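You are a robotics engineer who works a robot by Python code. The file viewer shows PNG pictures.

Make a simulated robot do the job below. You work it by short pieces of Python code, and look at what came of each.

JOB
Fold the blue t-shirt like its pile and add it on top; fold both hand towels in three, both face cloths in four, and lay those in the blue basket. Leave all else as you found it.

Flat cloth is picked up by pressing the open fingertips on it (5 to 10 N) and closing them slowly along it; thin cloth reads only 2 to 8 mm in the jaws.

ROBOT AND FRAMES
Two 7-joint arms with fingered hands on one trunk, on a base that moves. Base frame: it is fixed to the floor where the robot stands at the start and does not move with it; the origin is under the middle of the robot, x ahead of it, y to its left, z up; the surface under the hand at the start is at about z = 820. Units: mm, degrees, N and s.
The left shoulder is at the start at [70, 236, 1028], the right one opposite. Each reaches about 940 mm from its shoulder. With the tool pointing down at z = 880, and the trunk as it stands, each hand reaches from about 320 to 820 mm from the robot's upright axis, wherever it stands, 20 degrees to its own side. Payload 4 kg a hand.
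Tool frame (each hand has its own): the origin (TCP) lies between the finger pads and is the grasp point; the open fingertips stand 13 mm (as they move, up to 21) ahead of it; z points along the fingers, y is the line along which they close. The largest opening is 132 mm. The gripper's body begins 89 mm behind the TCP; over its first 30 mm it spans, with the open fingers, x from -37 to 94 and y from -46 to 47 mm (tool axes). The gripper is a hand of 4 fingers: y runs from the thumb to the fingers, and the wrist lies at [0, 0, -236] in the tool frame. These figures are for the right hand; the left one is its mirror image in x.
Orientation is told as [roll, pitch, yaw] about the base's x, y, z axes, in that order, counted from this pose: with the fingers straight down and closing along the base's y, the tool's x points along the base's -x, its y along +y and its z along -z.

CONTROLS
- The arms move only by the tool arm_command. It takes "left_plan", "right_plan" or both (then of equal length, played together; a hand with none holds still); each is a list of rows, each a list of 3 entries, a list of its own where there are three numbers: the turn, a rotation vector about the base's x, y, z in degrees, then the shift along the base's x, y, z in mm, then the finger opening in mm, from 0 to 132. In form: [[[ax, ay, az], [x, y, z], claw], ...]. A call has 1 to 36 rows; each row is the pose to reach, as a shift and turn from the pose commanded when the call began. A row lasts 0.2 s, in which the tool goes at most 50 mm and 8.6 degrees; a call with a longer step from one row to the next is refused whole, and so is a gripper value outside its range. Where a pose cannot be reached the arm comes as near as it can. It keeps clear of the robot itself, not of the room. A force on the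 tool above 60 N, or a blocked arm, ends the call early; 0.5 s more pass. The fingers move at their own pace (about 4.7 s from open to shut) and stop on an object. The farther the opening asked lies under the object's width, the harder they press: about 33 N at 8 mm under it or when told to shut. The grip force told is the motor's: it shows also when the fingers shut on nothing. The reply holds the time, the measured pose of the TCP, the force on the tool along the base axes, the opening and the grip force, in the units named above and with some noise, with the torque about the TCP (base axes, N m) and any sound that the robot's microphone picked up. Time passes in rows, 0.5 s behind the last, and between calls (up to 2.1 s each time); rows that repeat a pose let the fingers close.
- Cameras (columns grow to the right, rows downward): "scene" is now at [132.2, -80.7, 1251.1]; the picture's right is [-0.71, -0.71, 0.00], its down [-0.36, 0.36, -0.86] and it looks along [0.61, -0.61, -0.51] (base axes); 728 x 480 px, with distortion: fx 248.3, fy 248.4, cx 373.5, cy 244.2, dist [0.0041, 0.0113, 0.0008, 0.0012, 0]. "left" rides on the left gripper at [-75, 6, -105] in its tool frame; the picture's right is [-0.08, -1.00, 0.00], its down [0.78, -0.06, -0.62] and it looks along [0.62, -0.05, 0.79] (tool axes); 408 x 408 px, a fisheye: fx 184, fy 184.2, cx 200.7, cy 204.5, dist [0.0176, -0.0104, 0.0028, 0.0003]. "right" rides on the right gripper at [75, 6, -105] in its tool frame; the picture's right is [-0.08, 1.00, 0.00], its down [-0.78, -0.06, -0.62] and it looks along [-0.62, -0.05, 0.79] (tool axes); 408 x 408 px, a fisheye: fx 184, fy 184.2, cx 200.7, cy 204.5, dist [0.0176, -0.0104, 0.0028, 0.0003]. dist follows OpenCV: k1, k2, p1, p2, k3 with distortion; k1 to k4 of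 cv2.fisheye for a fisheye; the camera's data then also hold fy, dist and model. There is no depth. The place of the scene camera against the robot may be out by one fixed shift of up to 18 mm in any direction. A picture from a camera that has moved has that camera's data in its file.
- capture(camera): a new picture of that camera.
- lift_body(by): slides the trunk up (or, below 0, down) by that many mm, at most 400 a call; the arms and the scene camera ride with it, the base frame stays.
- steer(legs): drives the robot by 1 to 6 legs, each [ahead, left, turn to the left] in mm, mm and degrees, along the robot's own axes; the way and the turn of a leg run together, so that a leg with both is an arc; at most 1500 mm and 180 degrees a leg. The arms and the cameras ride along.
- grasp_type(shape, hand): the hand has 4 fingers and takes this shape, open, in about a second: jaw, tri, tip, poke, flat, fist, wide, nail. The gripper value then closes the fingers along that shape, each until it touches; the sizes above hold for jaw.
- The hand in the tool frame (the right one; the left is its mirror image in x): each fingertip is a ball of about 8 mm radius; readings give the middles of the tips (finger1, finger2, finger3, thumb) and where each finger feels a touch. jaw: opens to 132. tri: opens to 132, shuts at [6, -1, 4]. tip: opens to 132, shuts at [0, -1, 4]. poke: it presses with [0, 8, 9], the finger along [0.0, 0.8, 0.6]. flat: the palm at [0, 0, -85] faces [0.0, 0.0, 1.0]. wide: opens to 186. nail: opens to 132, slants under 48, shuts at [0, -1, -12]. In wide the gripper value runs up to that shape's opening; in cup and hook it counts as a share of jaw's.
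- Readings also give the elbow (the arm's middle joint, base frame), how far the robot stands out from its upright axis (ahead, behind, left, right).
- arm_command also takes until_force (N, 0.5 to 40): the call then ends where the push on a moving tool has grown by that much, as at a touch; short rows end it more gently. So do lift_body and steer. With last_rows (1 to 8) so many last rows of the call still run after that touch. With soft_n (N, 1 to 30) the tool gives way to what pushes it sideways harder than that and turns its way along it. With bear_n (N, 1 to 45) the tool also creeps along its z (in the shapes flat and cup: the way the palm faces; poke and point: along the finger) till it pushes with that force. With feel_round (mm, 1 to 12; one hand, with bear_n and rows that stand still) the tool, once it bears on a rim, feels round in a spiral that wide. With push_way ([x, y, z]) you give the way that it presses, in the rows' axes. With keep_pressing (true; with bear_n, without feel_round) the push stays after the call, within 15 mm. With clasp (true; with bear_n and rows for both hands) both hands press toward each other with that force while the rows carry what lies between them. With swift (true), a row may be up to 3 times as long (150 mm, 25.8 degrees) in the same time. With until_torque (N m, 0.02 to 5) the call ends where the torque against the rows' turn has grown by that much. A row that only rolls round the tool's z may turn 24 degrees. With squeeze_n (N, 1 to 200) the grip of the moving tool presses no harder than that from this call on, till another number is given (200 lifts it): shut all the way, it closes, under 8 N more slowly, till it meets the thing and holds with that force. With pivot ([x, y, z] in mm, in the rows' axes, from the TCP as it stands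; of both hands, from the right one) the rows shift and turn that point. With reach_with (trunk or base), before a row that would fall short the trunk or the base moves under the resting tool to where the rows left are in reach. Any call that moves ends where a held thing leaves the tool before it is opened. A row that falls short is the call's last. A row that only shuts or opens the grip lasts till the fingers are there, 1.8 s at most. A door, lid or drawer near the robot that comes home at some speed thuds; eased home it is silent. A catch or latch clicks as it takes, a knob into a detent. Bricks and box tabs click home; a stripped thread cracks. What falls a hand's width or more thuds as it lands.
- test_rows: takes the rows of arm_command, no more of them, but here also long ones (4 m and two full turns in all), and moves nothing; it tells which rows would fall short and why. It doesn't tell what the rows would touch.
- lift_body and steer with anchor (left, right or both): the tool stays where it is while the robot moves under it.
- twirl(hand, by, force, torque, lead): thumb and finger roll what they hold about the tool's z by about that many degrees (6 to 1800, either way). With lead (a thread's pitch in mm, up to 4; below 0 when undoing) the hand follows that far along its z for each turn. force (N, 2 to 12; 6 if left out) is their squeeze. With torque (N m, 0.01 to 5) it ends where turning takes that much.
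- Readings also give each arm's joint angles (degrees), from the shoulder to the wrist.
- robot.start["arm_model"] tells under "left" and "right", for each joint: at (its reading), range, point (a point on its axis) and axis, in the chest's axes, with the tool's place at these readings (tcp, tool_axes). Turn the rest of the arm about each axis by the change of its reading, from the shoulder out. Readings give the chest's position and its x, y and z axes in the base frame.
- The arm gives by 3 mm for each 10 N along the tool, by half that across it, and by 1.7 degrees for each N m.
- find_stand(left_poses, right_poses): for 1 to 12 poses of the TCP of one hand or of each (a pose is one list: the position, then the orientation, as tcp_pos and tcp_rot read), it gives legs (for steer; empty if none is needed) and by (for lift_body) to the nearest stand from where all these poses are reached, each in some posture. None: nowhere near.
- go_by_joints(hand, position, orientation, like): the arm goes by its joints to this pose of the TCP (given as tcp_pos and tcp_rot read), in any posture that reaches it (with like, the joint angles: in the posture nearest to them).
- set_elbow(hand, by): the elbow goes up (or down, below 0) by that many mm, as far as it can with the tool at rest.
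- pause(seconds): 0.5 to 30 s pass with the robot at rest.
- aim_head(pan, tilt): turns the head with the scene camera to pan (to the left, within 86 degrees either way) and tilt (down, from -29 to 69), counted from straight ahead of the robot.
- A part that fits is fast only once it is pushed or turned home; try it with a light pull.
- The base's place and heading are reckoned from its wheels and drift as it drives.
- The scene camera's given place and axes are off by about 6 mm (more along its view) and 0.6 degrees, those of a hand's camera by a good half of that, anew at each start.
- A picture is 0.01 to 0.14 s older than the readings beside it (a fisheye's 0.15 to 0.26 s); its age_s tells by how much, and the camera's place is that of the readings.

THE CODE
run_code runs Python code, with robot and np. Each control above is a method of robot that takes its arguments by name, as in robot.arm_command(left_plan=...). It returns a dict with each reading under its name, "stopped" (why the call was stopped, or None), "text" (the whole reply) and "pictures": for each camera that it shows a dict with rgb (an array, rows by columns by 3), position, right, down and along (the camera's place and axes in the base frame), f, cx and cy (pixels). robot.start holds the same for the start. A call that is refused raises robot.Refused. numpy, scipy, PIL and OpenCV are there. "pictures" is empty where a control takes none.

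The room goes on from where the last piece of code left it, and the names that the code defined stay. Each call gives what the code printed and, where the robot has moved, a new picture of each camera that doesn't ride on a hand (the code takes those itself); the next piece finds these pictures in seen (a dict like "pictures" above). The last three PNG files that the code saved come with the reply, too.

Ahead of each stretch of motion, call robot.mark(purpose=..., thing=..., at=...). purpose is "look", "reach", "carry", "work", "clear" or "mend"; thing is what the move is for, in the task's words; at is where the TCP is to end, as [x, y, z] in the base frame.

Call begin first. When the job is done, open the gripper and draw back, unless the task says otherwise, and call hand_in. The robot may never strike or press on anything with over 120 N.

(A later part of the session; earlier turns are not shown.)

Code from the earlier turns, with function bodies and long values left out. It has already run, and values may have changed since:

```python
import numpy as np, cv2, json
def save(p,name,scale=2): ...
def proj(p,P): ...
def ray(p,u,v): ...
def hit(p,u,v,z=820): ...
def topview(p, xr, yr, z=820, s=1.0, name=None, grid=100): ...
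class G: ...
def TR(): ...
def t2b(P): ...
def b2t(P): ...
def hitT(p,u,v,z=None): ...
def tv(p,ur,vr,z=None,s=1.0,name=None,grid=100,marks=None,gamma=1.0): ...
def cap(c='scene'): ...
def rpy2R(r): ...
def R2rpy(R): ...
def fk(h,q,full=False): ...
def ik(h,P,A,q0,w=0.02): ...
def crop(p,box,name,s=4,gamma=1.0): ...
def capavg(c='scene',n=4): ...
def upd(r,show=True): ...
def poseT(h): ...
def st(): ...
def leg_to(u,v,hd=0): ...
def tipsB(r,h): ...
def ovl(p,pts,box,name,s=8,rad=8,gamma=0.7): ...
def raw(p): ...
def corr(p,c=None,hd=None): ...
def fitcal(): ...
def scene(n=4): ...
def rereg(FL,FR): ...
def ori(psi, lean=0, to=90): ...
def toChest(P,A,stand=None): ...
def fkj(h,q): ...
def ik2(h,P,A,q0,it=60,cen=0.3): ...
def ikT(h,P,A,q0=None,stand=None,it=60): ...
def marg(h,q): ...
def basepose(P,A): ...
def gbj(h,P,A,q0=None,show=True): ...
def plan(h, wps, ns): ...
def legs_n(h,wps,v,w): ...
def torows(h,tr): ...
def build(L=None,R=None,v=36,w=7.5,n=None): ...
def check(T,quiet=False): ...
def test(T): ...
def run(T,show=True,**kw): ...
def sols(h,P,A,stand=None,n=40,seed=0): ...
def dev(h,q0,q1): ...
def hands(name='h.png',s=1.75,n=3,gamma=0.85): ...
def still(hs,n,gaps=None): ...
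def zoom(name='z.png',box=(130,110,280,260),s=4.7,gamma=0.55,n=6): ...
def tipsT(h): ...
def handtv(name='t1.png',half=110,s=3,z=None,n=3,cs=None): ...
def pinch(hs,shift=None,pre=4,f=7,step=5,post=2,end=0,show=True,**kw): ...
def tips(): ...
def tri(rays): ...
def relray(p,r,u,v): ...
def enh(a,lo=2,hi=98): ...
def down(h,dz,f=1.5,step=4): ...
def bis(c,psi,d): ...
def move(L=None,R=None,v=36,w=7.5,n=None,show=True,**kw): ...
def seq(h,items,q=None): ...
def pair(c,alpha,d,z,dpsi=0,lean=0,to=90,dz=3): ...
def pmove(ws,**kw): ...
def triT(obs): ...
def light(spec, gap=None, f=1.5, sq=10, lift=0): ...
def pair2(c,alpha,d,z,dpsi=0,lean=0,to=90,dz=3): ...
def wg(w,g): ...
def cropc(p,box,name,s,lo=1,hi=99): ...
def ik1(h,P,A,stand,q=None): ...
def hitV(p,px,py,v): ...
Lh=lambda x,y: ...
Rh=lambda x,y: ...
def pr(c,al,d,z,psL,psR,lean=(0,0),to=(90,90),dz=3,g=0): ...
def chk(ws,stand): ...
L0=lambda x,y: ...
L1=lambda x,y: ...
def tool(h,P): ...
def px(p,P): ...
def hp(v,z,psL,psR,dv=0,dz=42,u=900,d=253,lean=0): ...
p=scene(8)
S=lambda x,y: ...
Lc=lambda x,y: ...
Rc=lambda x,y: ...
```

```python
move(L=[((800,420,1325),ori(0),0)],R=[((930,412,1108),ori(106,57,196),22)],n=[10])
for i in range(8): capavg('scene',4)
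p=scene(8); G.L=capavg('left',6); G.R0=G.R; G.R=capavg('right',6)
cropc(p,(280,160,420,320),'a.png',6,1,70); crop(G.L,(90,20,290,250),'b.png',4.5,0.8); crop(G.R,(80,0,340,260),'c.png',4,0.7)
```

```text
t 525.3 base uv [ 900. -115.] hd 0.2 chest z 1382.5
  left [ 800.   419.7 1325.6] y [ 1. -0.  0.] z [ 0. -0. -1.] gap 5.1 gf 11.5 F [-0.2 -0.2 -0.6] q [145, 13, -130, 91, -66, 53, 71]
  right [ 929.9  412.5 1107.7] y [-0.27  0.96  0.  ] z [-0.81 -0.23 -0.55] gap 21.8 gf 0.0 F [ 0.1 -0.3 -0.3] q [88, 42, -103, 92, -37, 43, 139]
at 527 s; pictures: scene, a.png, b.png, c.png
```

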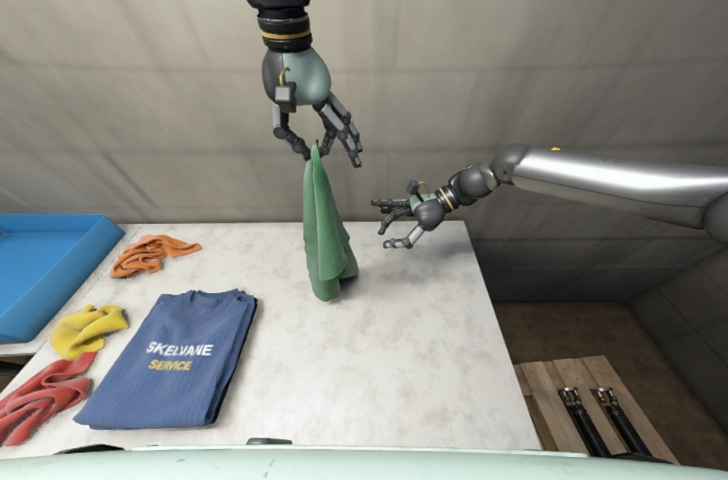

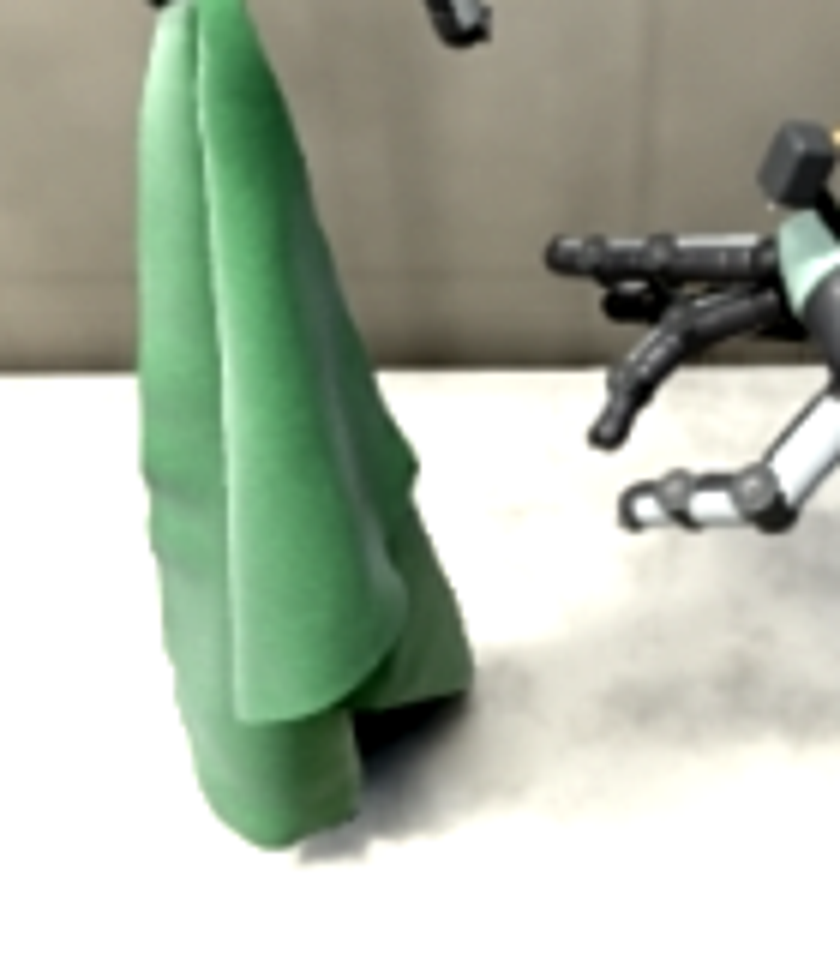

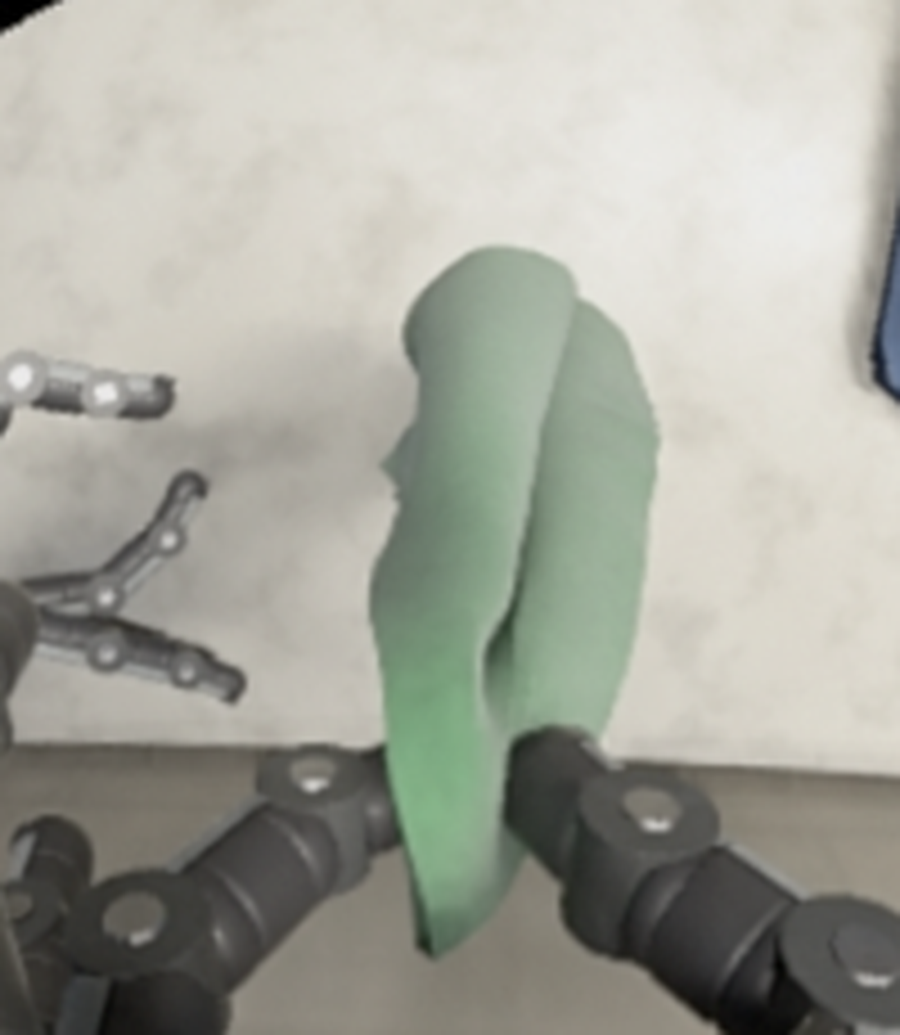

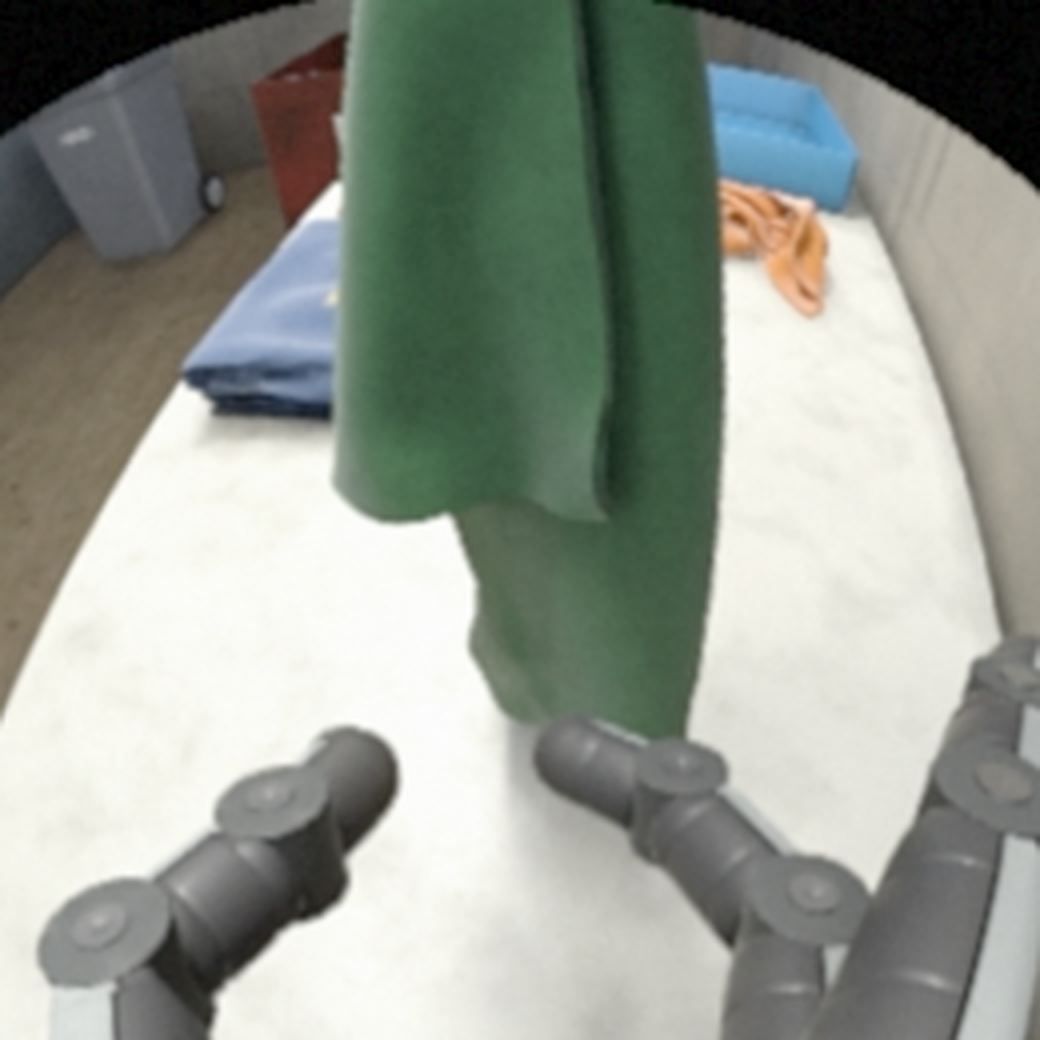

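```python
S=lambda x,y:(p,280+x/6,160+y/6); Lc=lambda x,y:(G.L,90+x/4.5,20+y/4.5); Rc=lambda x,y:(G.R,80+x/4,y/4)
print('A',triT([Lc(380,465),Rc(607,518)]),triT([S(417,470),Rc(607,518)]))
print('valley',triT([Lc(418,385),Rc(505,502)]),triT([S(388,520),Rc(505,502)]))
for y,xs in ((440,(598,)),(400,(606,))):
    pass
print('edge',triT([S(405,435),Rc(600,450)]),triT([S(385,400),Rc(608,385)]))
print('inner',triT([S(415,510),Rc(722,480)]),triT([S(440,580),Rc(712,600)]))
cropc(G.R,(180,70,270,160),'a.png',10,1,70); cropc(p,(325,205,375,275),'b.png',12,1,70)
```

```text
A (array([ 848.,  424., 1091.]), [0.7, 0.7]) (array([ 849.,  423., 1090.]), [0.6, 0.6])
valley (array([ 835.,  393., 1076.]), [0.8, 0.8]) (array([ 840.,  398., 1085.]), [2.8, 2.8])
edge (array([ 847.,  421., 1113.]), [1.2, 1.2]) (array([ 841.,  422., 1129.]), [3.2, 3.2])
inner (array([ 837.,  436., 1078.]), [21.9, 21.9]) (array([ 840.,  442., 1023.]), [26.2, 26.2])
at 527 s; pictures: a.png, b.png
```

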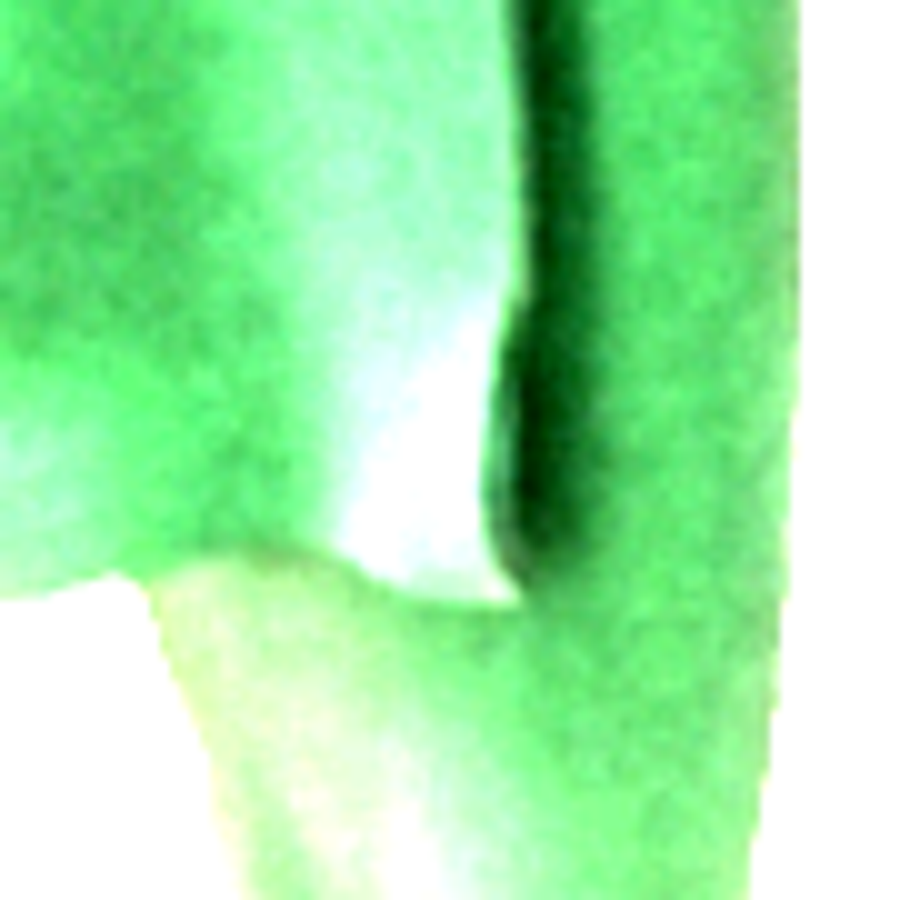

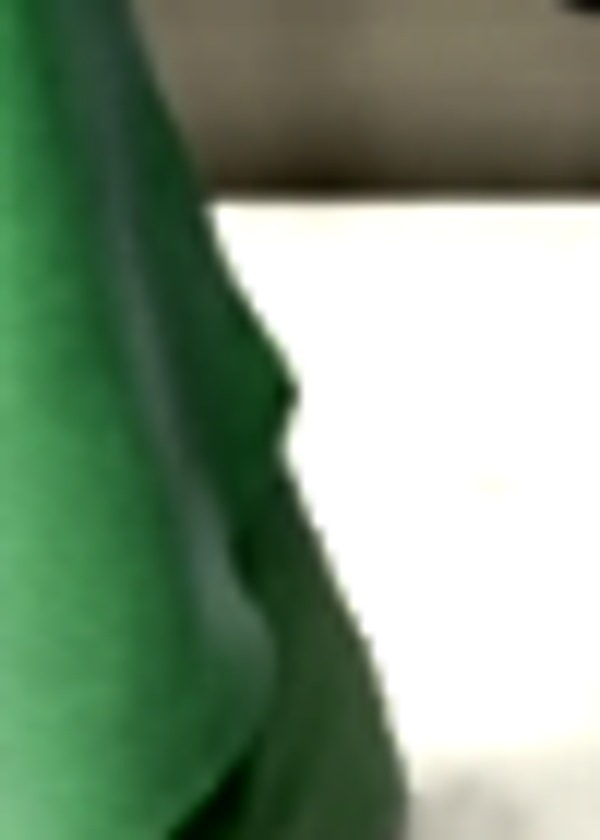

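```python
robot.mark(purpose='mend',thing='green hand towel',at=t2b([842,405,1113]).tolist())
move(R=[((888,450,1116),ori(126,57,216),24),((857,427,1114),None,24)],v=16,show=False)
G.R=capavg('right',4); crop(G.R,(110,50,310,250),'c.png',5,0.7); print(poseT('right')[0].round())
p=scene(4); cropc(p,(310,190,400,280),'b.png',10,1,70)
```

```text
[ 858.  427. 1114.]
at 531 s; pictures: scene, c.png, b.png
```

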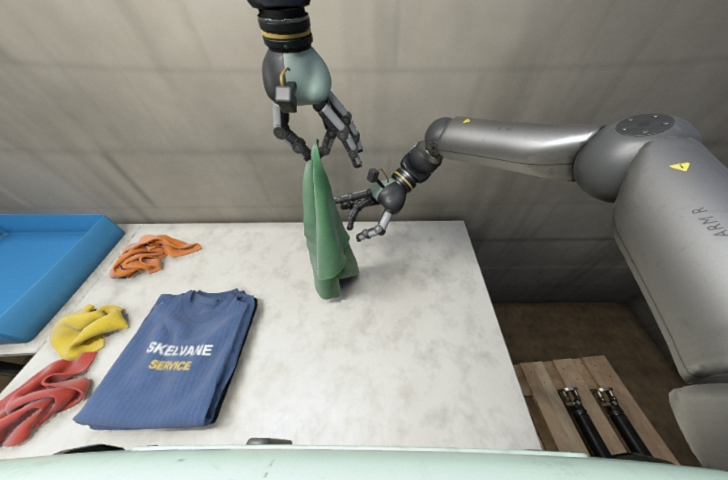

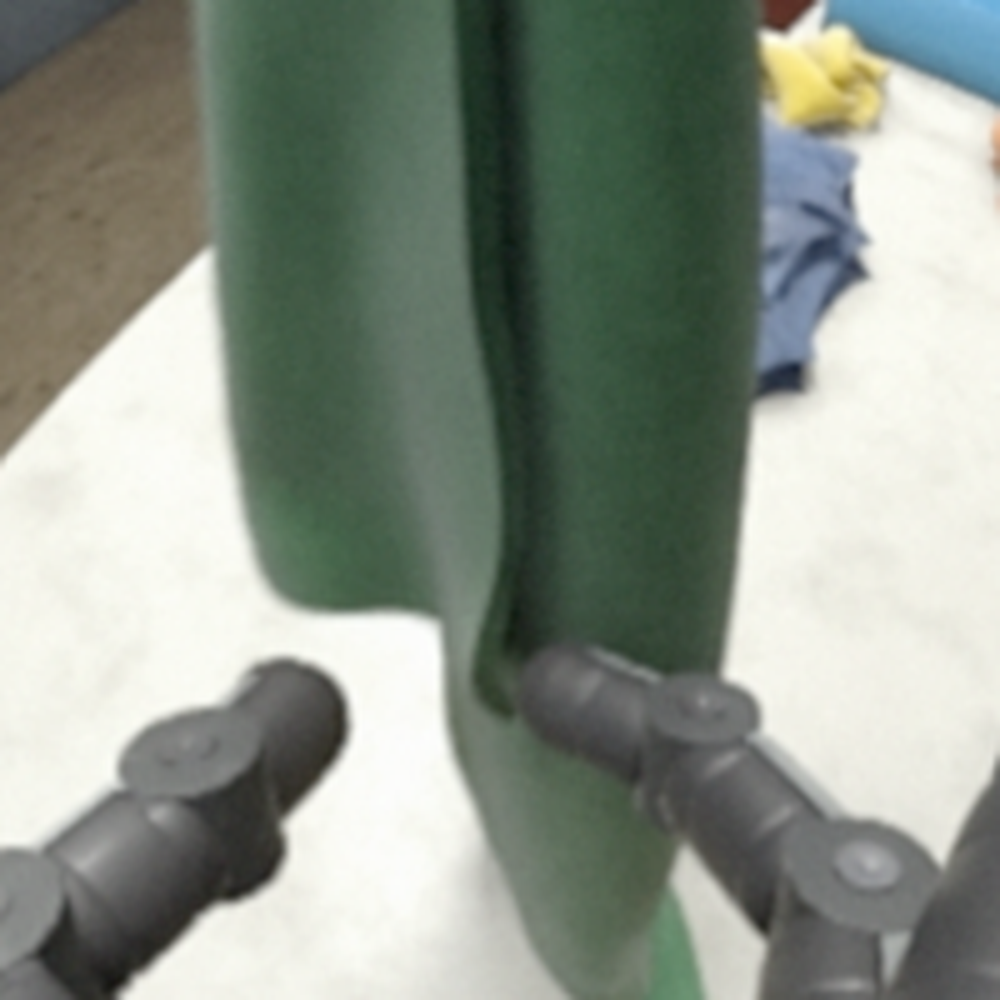

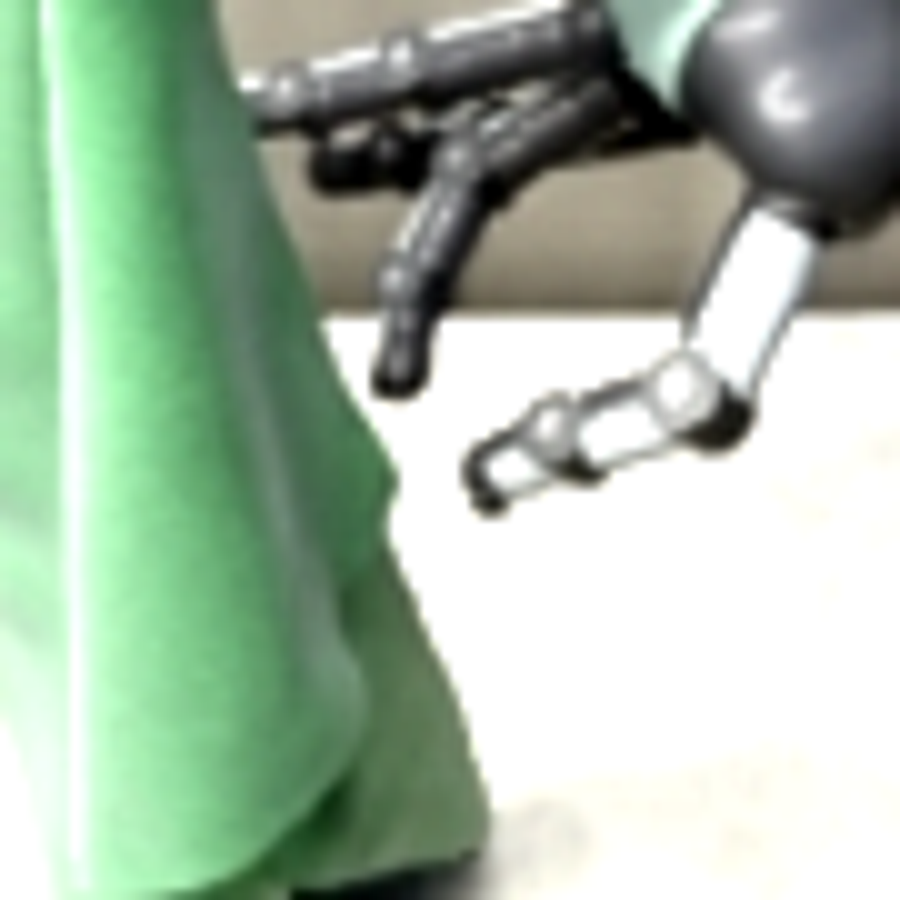

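```python
move(R=[((837,408,1113),None,24)],v=9,show=False)
move(R=[(None,None,0)],n=[6],squeeze_n=12)
robot.mark(purpose='carry',thing='green hand towel',at=t2b([1020,480,1290]).tolist())
move(L=[((795,430,1322),ori(18),0),((785,460,1315),ori(38),0)],R=[((900,440,1150),ori(124,48,212),0),((985,470,1240),ori(120,24,200),0)],v=26)
p=scene(4); crop(p,(260,110,480,320),'a.png',4,0.8); hands()
```

```text
t 535.0 base uv [ 900. -115.] hd 0.2 chest z 1382.2
  left [ 799.5  420.  1325.2] y [1. 0. 0.] z [ 0. -0. -1.] gap 5.1 gf 11.8 F [-0.1  0.1 -0.4] q [145, 13, -130, 91, -66, 53, 71]
  right [ 837.2  407.7 1112.9] y [-0.59  0.81 -0.  ] z [-0.68 -0.5  -0.54] gap 5.5 gf 12.3 F [ 0.1 -0.4  0. ] q [93, 18, -111, 72, -39, 61, 129]
t 537.6 base uv [ 900. -115.] hd 0.2 chest z 1382.7
  left [ 785.3  460.2 1314.9] y [0.79 0.61 0.  ] z [-0.  0. -1.] gap 5.1 gf 12.0 F [-0.1 -0.  -0.1] q [138, 12, -128, 81, -74, 50, 98]
  right [ 985.5  470.2 1240.2] y [-0.49  0.87  0.07] z [-0.38 -0.14 -0.91] gap 4.2 gf 12.0 F [ 0.3 -0.3  0. ] q [125, 24, -123, 82, -56, 52, 127]
at 539 s; pictures: scene, a.png, h.png
```

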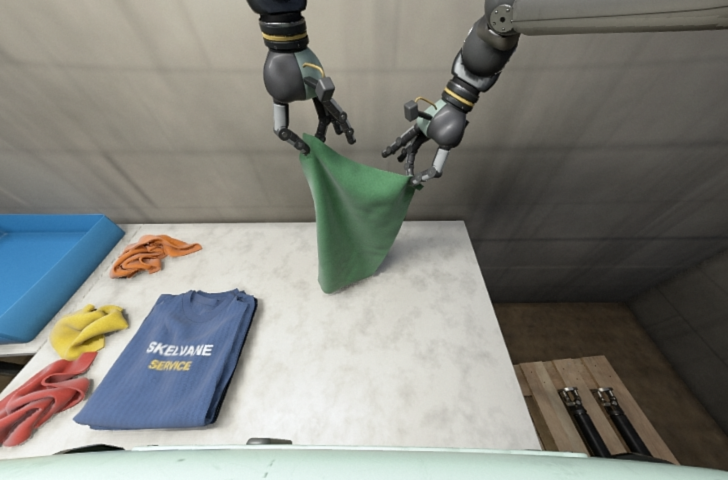

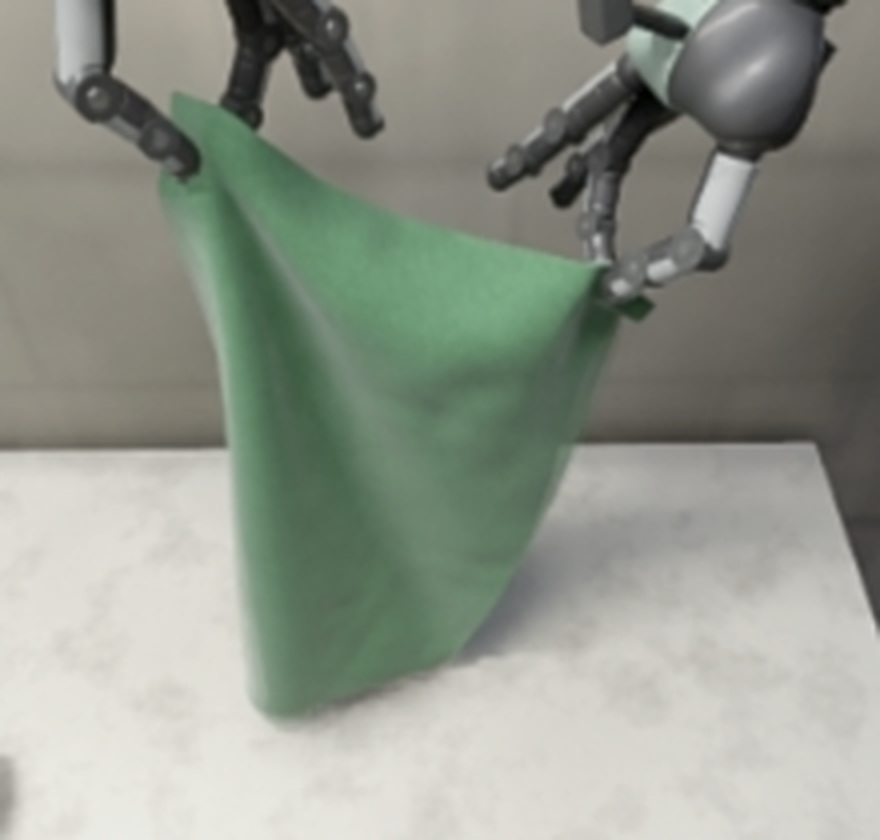

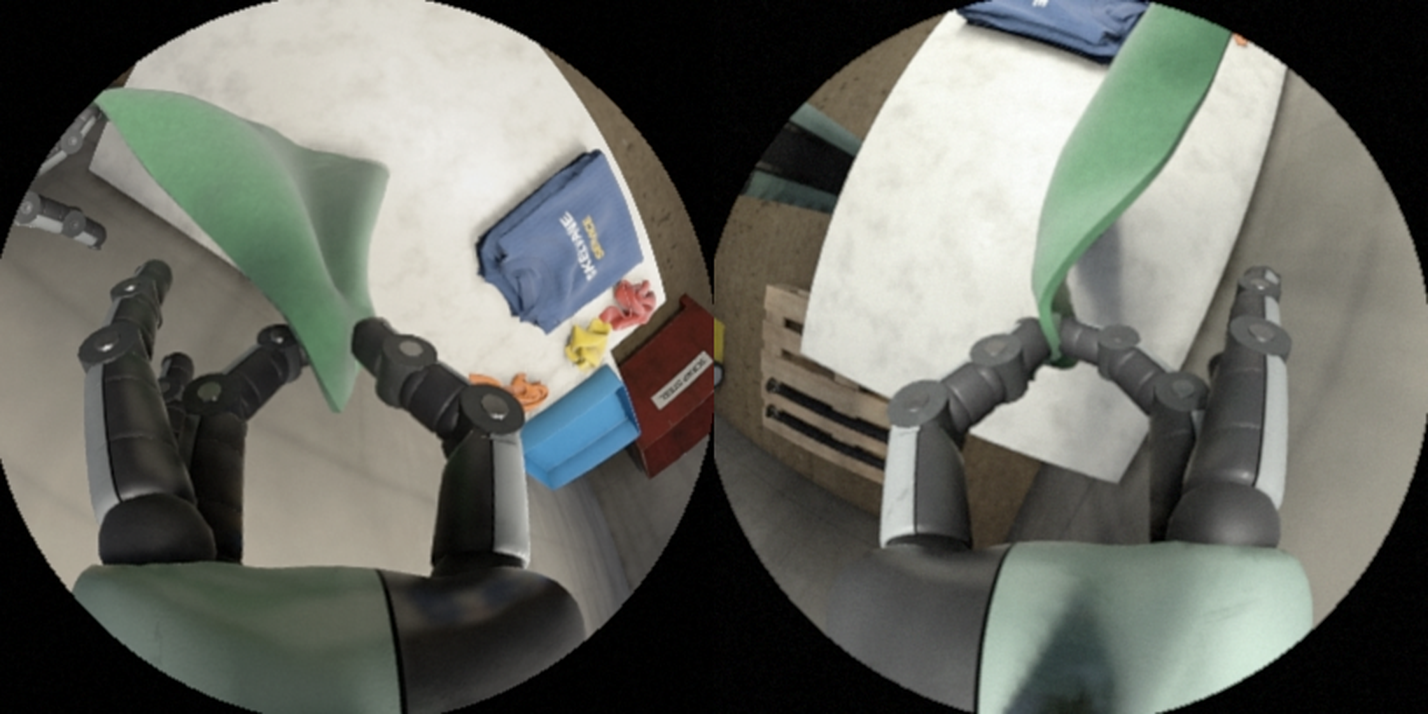

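```python
def hq(v,z,psL,psR,lean=0,d=232,u=900,dz=-12,dv=0): return hp(v,z,psL,psR,dv,dz,u,d,lean)
robot.mark(purpose='carry',thing='green hand towel',at=t2b([900,615,1305]).tolist())
pmove([hq(540,1312,52,120,8,d=228),hq(618,1304,58,120,16)],v=22,show=False,squeeze_n=9)
robot.mark(purpose='work',thing='green hand towel',at=t2b([900,400,1200]).tolist())
pmove([hq(590,1286,58,120,13),hq(490,1260,58,120,4),hq(400,1203,56,122,0)],v=24)
p=scene(2); crop(p,(260,180,480,340),'a.png',5,0.8)
```

```text
t 545.5 base uv [ 900. -115.] hd 0.2 chest z 1382.0
  left [ 784.4  398.8 1197.8] y [0.56 0.83 0.  ] z [ 0. -0. -1.] gap 4.6 gf 8.3 F [0.2 0.2 0. ] q [126, 24, -117, 104, -72, 29, 133]
  right [1016.8  399.  1209.8] y [-0.52  0.85  0.  ] z [-0. -0. -1.] gap 2.2 gf 9.2 F [ 0.1 -0.3 -0.1] q [128, 24, -117, 104, -72, 31, 135]
at 546 s; pictures: scene, a.png
```

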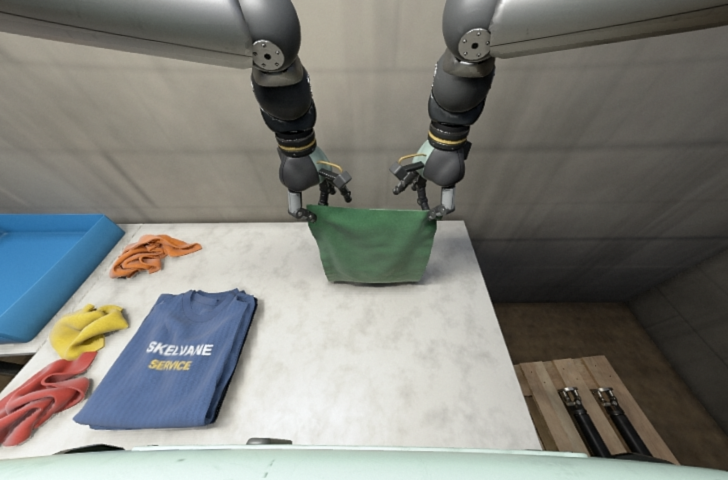

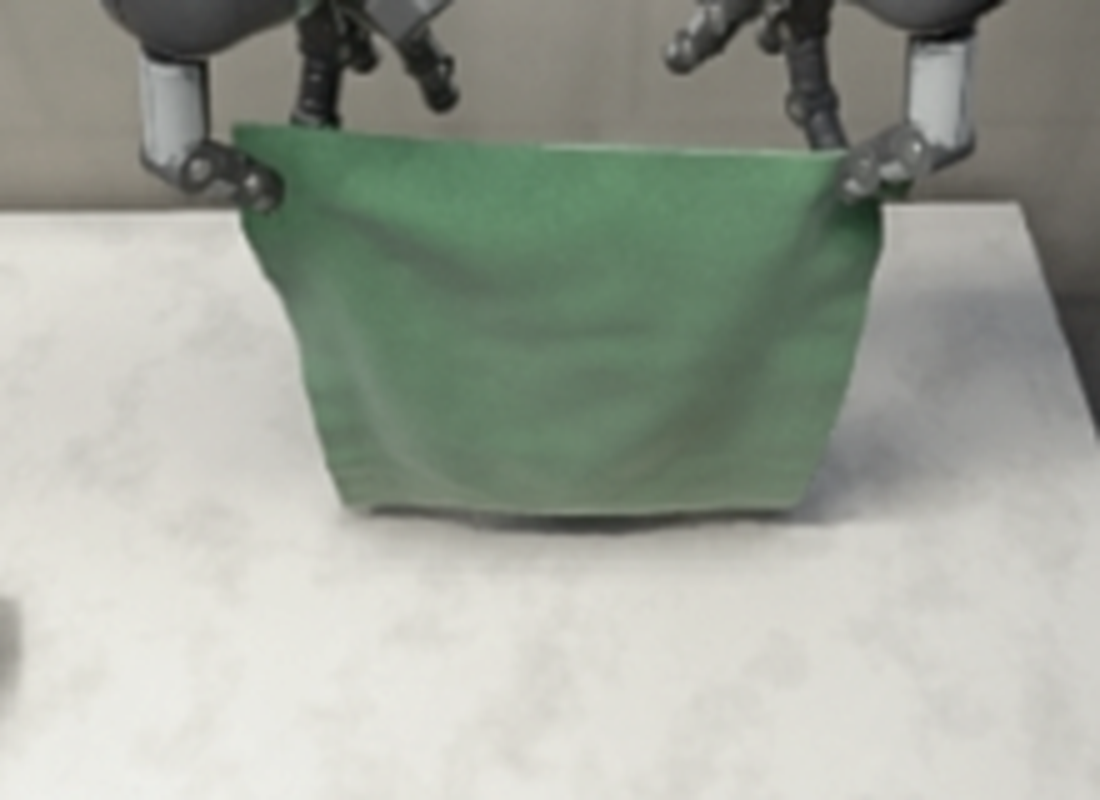

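```python
robot.mark(purpose='work',thing='green hand towel',at=t2b([900,165,960]).tolist())
pmove([hq(280,1075,50,128),hq(165,955,42,138)],v=34)
p=scene(3); tv(p,(650,1150),(50,650),826,1.6,'a.png',50,gamma=0.85)
```

```text
t 549.3 base uv [ 900. -115.] hd 0.2 chest z 1384.9
  left [784.3 164.8 949.3] y [0.74 0.67 0.  ] z [-0.  0. -1.] gap 4.6 gf 9.3 F [ 0.2 -0.2  0. ] q [95, 20, -127, 137, -62, -21, 152]
  right [1016.4  165.5  960.6] y [-0.74  0.67 -0.  ] z [ 0. -0. -1.] gap 2.2 gf 9.0 F [ 0.1 -0.2  0.1] q [97, 20, -125, 138, -62, -20, 154]
at 549 s; pictures: scene, a.png
```

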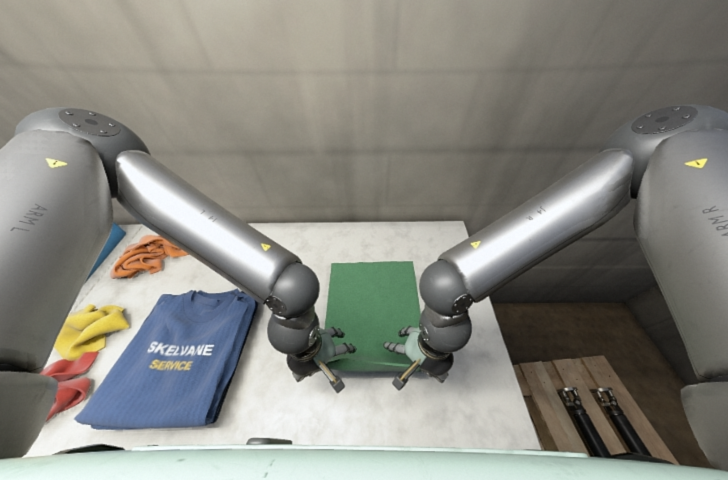

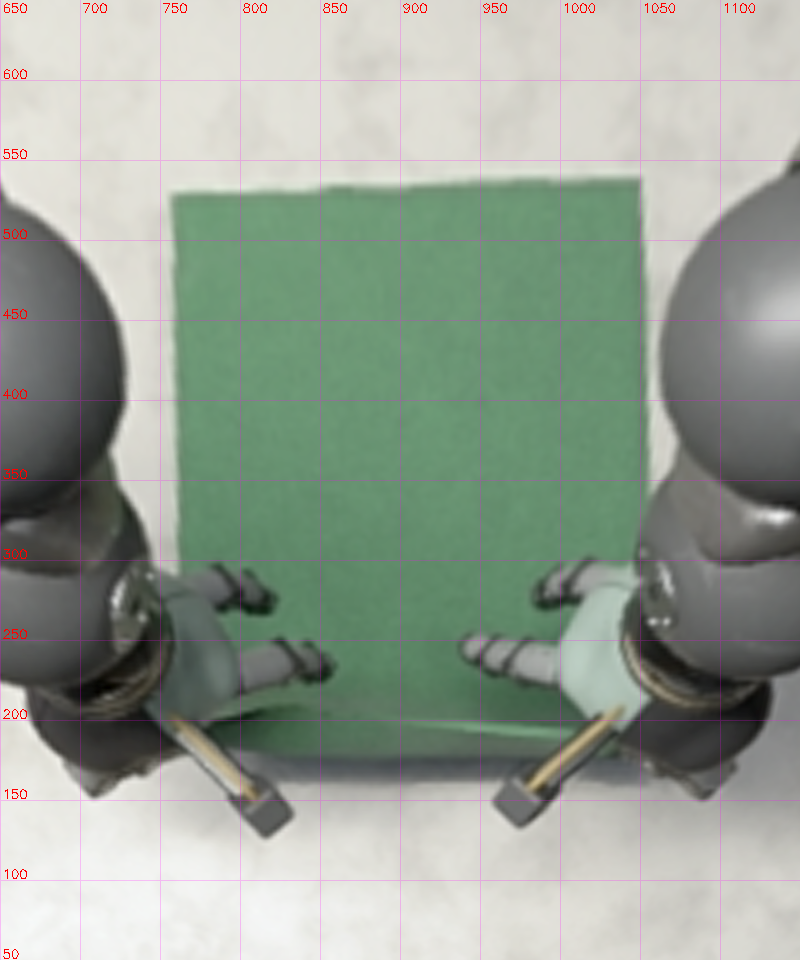

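```python
robot.mark(purpose='work',thing='green hand towel',at=t2b([899,335,858]).tolist())
pmove([hq(230,958,46,134,u=899,dz=-14,dv=-8),hq(295,915,50,130,u=899,dz=-12,dv=-18),hq(332,858,52,128,u=899,dz=-4,dv=-26)],v=22)
p=scene(3); tv(p,(700,1100),(150,580),832,2,'a.png',50,gamma=0.85); handtv('b.png',half=110,s=3.5,z=835)
```

```text
t 552.7 base uv [ 900. -115.] hd 0.2 chest z 1382.5
  left [782.7 319.8 855.6] y [ 0.62  0.79 -0.  ] z [-0.  0. -1.] gap 4.6 gf 8.8 F [-0.1  0.2  0.2] q [85, 22, -125, 102, -55, -12, 129]
  right [1014.6  345.4  860.2] y [-0.62  0.79  0.01] z [ 0.    0.01 -1.  ] gap 2.2 gf 9.0 F [ 0.1 -0.3  0. ] q [86, 21, -124, 98, -55, -9, 127]
at 553 s; pictures: scene, a.png, b.png
```

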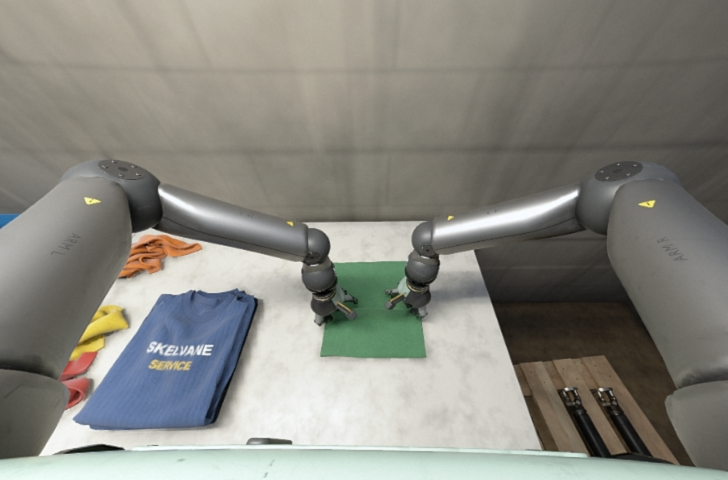

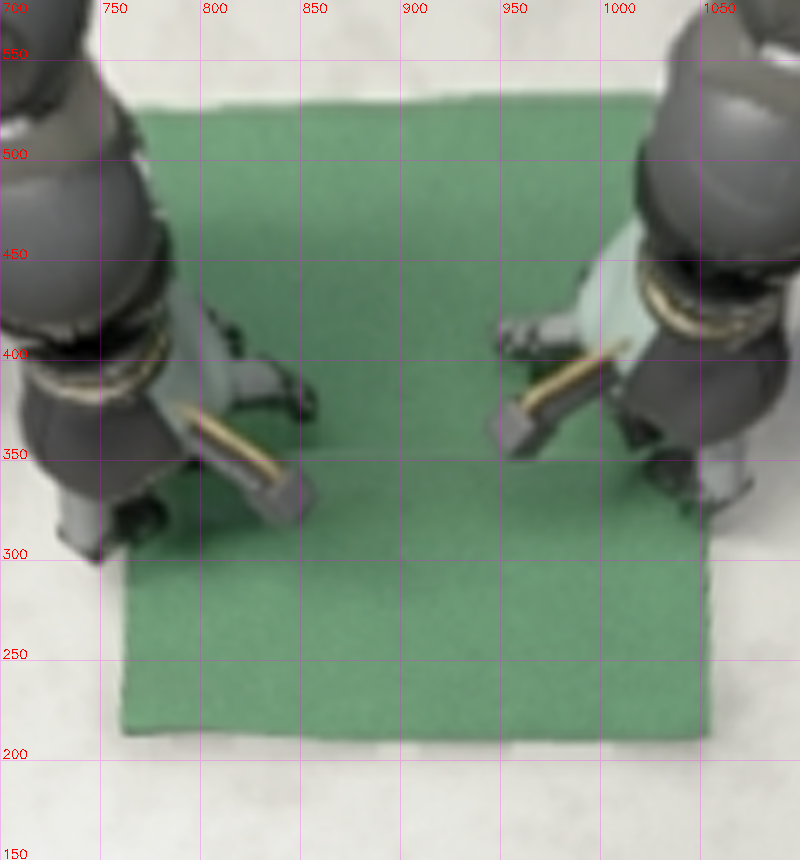

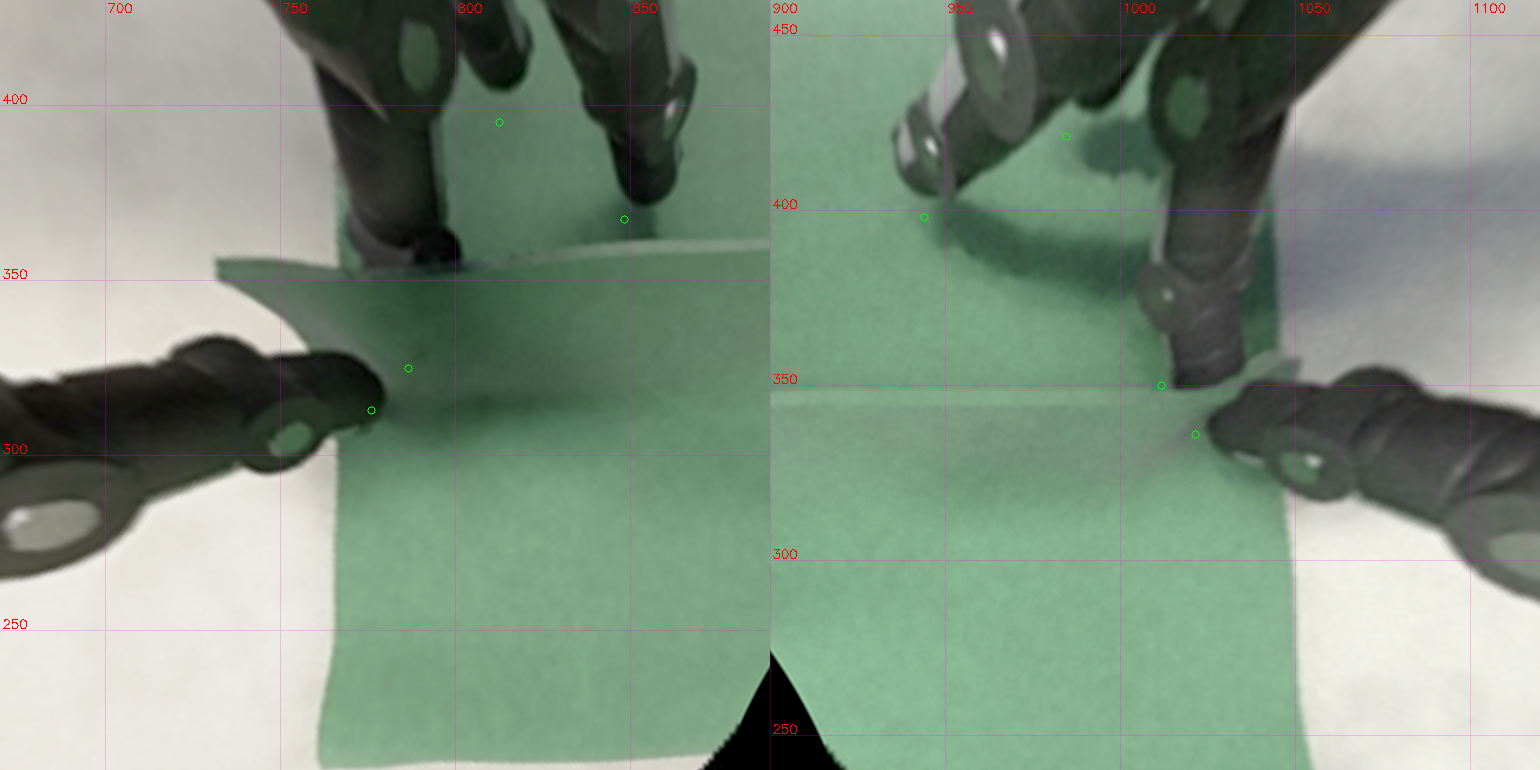

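```python
move(L=[((784,327,850),None,0)],R=[((1016,364,853),None,0)],v=10,show=False)
robot.mark(purpose='reach',thing='green hand towel',at=t2b([904,508,875]).tolist())
cL=np.array([757,529.]); cR=np.array([1050,539.]); pL=-43; pR=227
def atc(c,psi,d,z): return (c[0]+d*np.cos(np.radians(psi)),c[1]+d*np.sin(np.radians(psi)),z)
move(L=[((784,335,851),None,22),((782,372,856),ori(50),28),((775,440,905),ori(5),40),(atc(cL,pL,32,872),ori(pL,3,pL),46)],
     R=[((1016,370,854),None,22),((1018,400,859),ori(130),28),((1025,455,908),ori(178),40),(atc(cR,pR,32,875),ori(pR,3,pR),46)],n=[4,3,6,7])
p=scene(3); tv(p,(700,1100),(150,580),832,2,'a.png',50,gamma=0.85); handtv('b.png',half=80,s=4.5,z=826)
```

```text
t 559.2 base uv [ 900. -115.] hd 0.2 chest z 1382.3
  left [781.1 507.1 872.6] y [ 0.74 -0.67  0.06] z [ 0.04 -0.04 -1.  ] gap 43.1 gf 0.1 F [-0.   0.1  0.2] q [84, 9, -126, 56, -55, 18, 11]
  right [1028.5  515.6  874.2] y [-0.68 -0.73  0.06] z [-0.04 -0.04 -1.  ] gap 44.2 gf 0.1 F [ 0.2 -0.5  0.1] q [84, 8, -127, 52, -56, 20, 5]
at 559 s; pictures: scene, a.png, b.png
```

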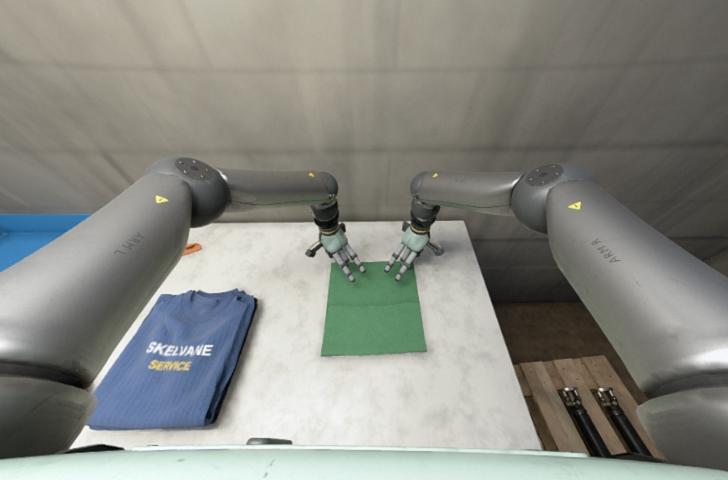

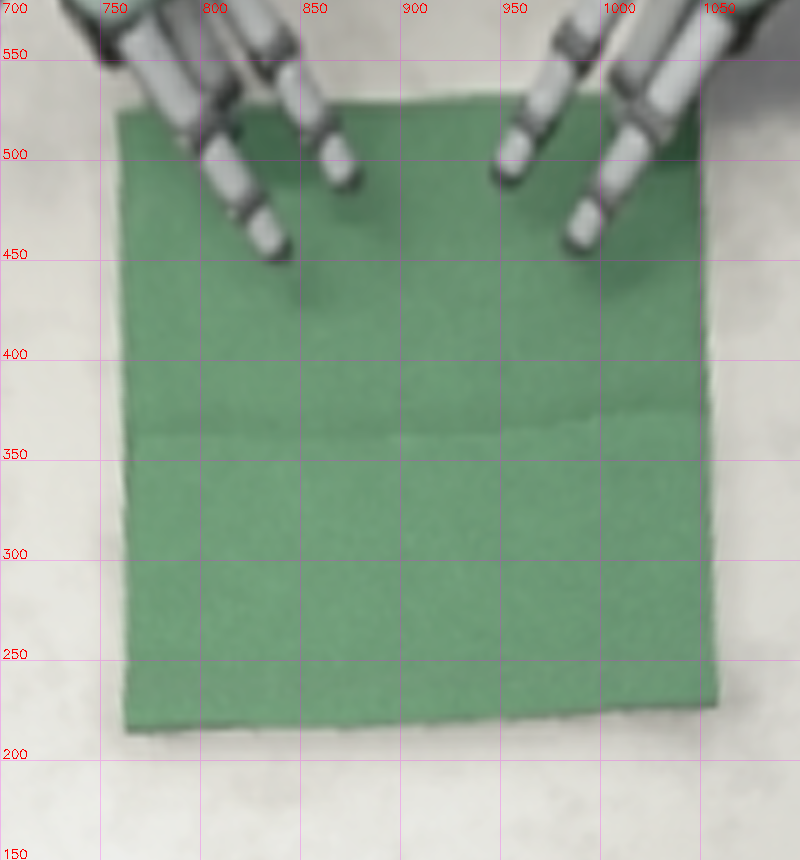

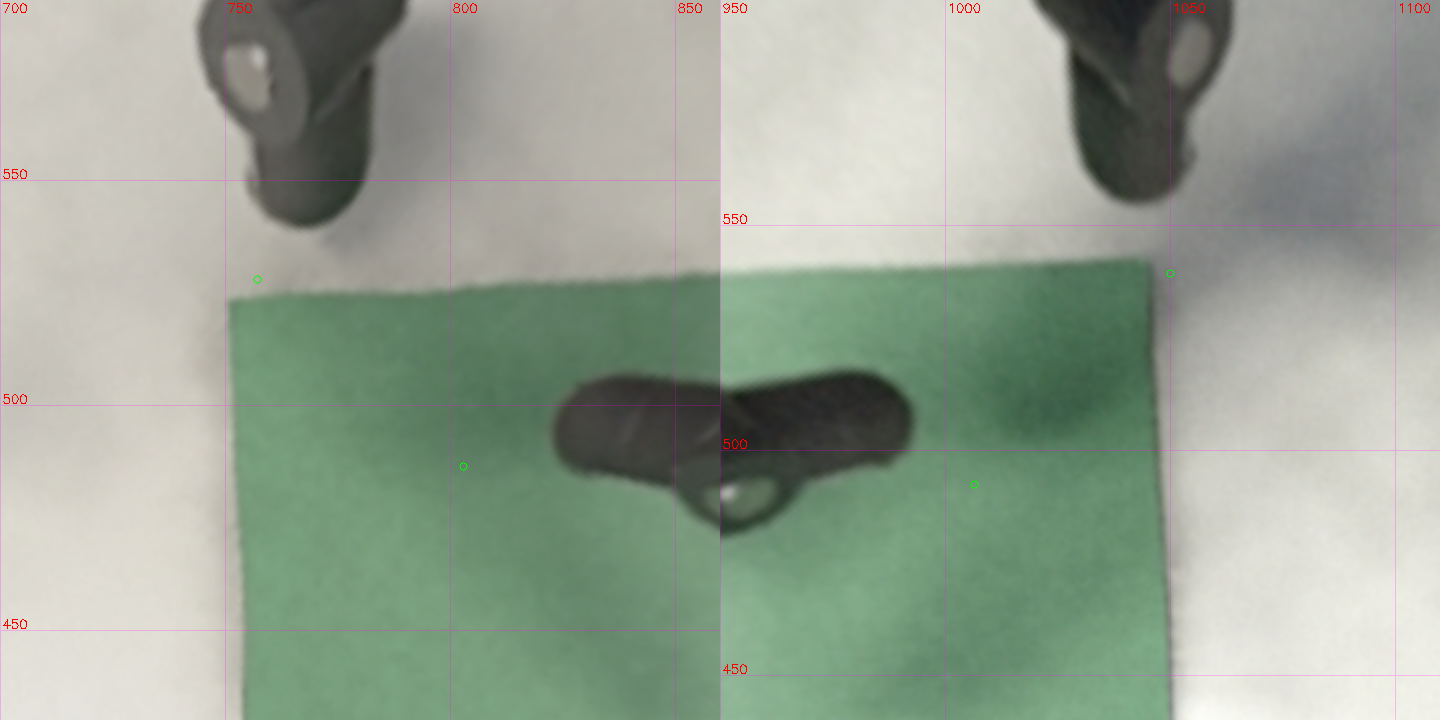

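```python
PL=poseT('left')[0]+[-6,-5,0]; PR=poseT('right')[0]+[-4,3,0]
move(L=[((PL[0],PL[1],841),None,46)],R=[((PR[0],PR[1],845),None,46)],v=16,show=False)
pinch(['left','right'],pre=3,f=5,end=0,post=2,squeeze_n=10)
robot.mark(purpose='work',thing='green hand towel',at=t2b([905,470,900]).tolist())
PL=poseT('left')[0]; PR=poseT('right')[0]
move(L=[(PL+[0,-8,25],None,0),(PL+[1,-40,68],ori(-52),0)],R=[(PR+[0,-8,25],None,0),(PR+[1,-40,66],ori(236),0)],v=18)
hands()
```

```text
t 568.2 base uv [ 900. -115.] hd 0.2 chest z 1382.5
  left [775.1 502.3 832.1] y [ 0.73 -0.68  0.05] z [ 0.04 -0.04 -1.  ] gap 9.9 gf 9.9 F [-0.9  0.3  5.1] q [80, 7, -127, 50, -52, 18, 9]
  right [1025.1  518.1  835.1] y [-0.68 -0.73  0.05] z [-0.04 -0.04 -1.  ] gap 12.1 gf 10.3 F [0.7 0.1 5.4] q [78, 4, -126, 41, -55, 21, 0]
   > right_touch: [-, -, -, [1.7, -13.8, 12.9]]
t 569.8 base uv [ 900. -116.] hd 0.2 chest z 1382.1
  left [776.5 461.7 898.8] y [ 0.61 -0.79  0.01] z [-0.   -0.01 -1.  ] gap 5.9 gf 9.7 F [0.1 0.3 0. ] q [90, 16, -124, 76, -57, 8, 11]
  right [1026.8  477.3  899.5] y [-0.55 -0.83  0.  ] z [-0. -0. -1.] gap 11.9 gf 10.0 F [-0.1 -0.1  0. ] q [88, 16, -121, 72, -59, 7, 3]
at 570 s; pictures: scene, h.png
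```

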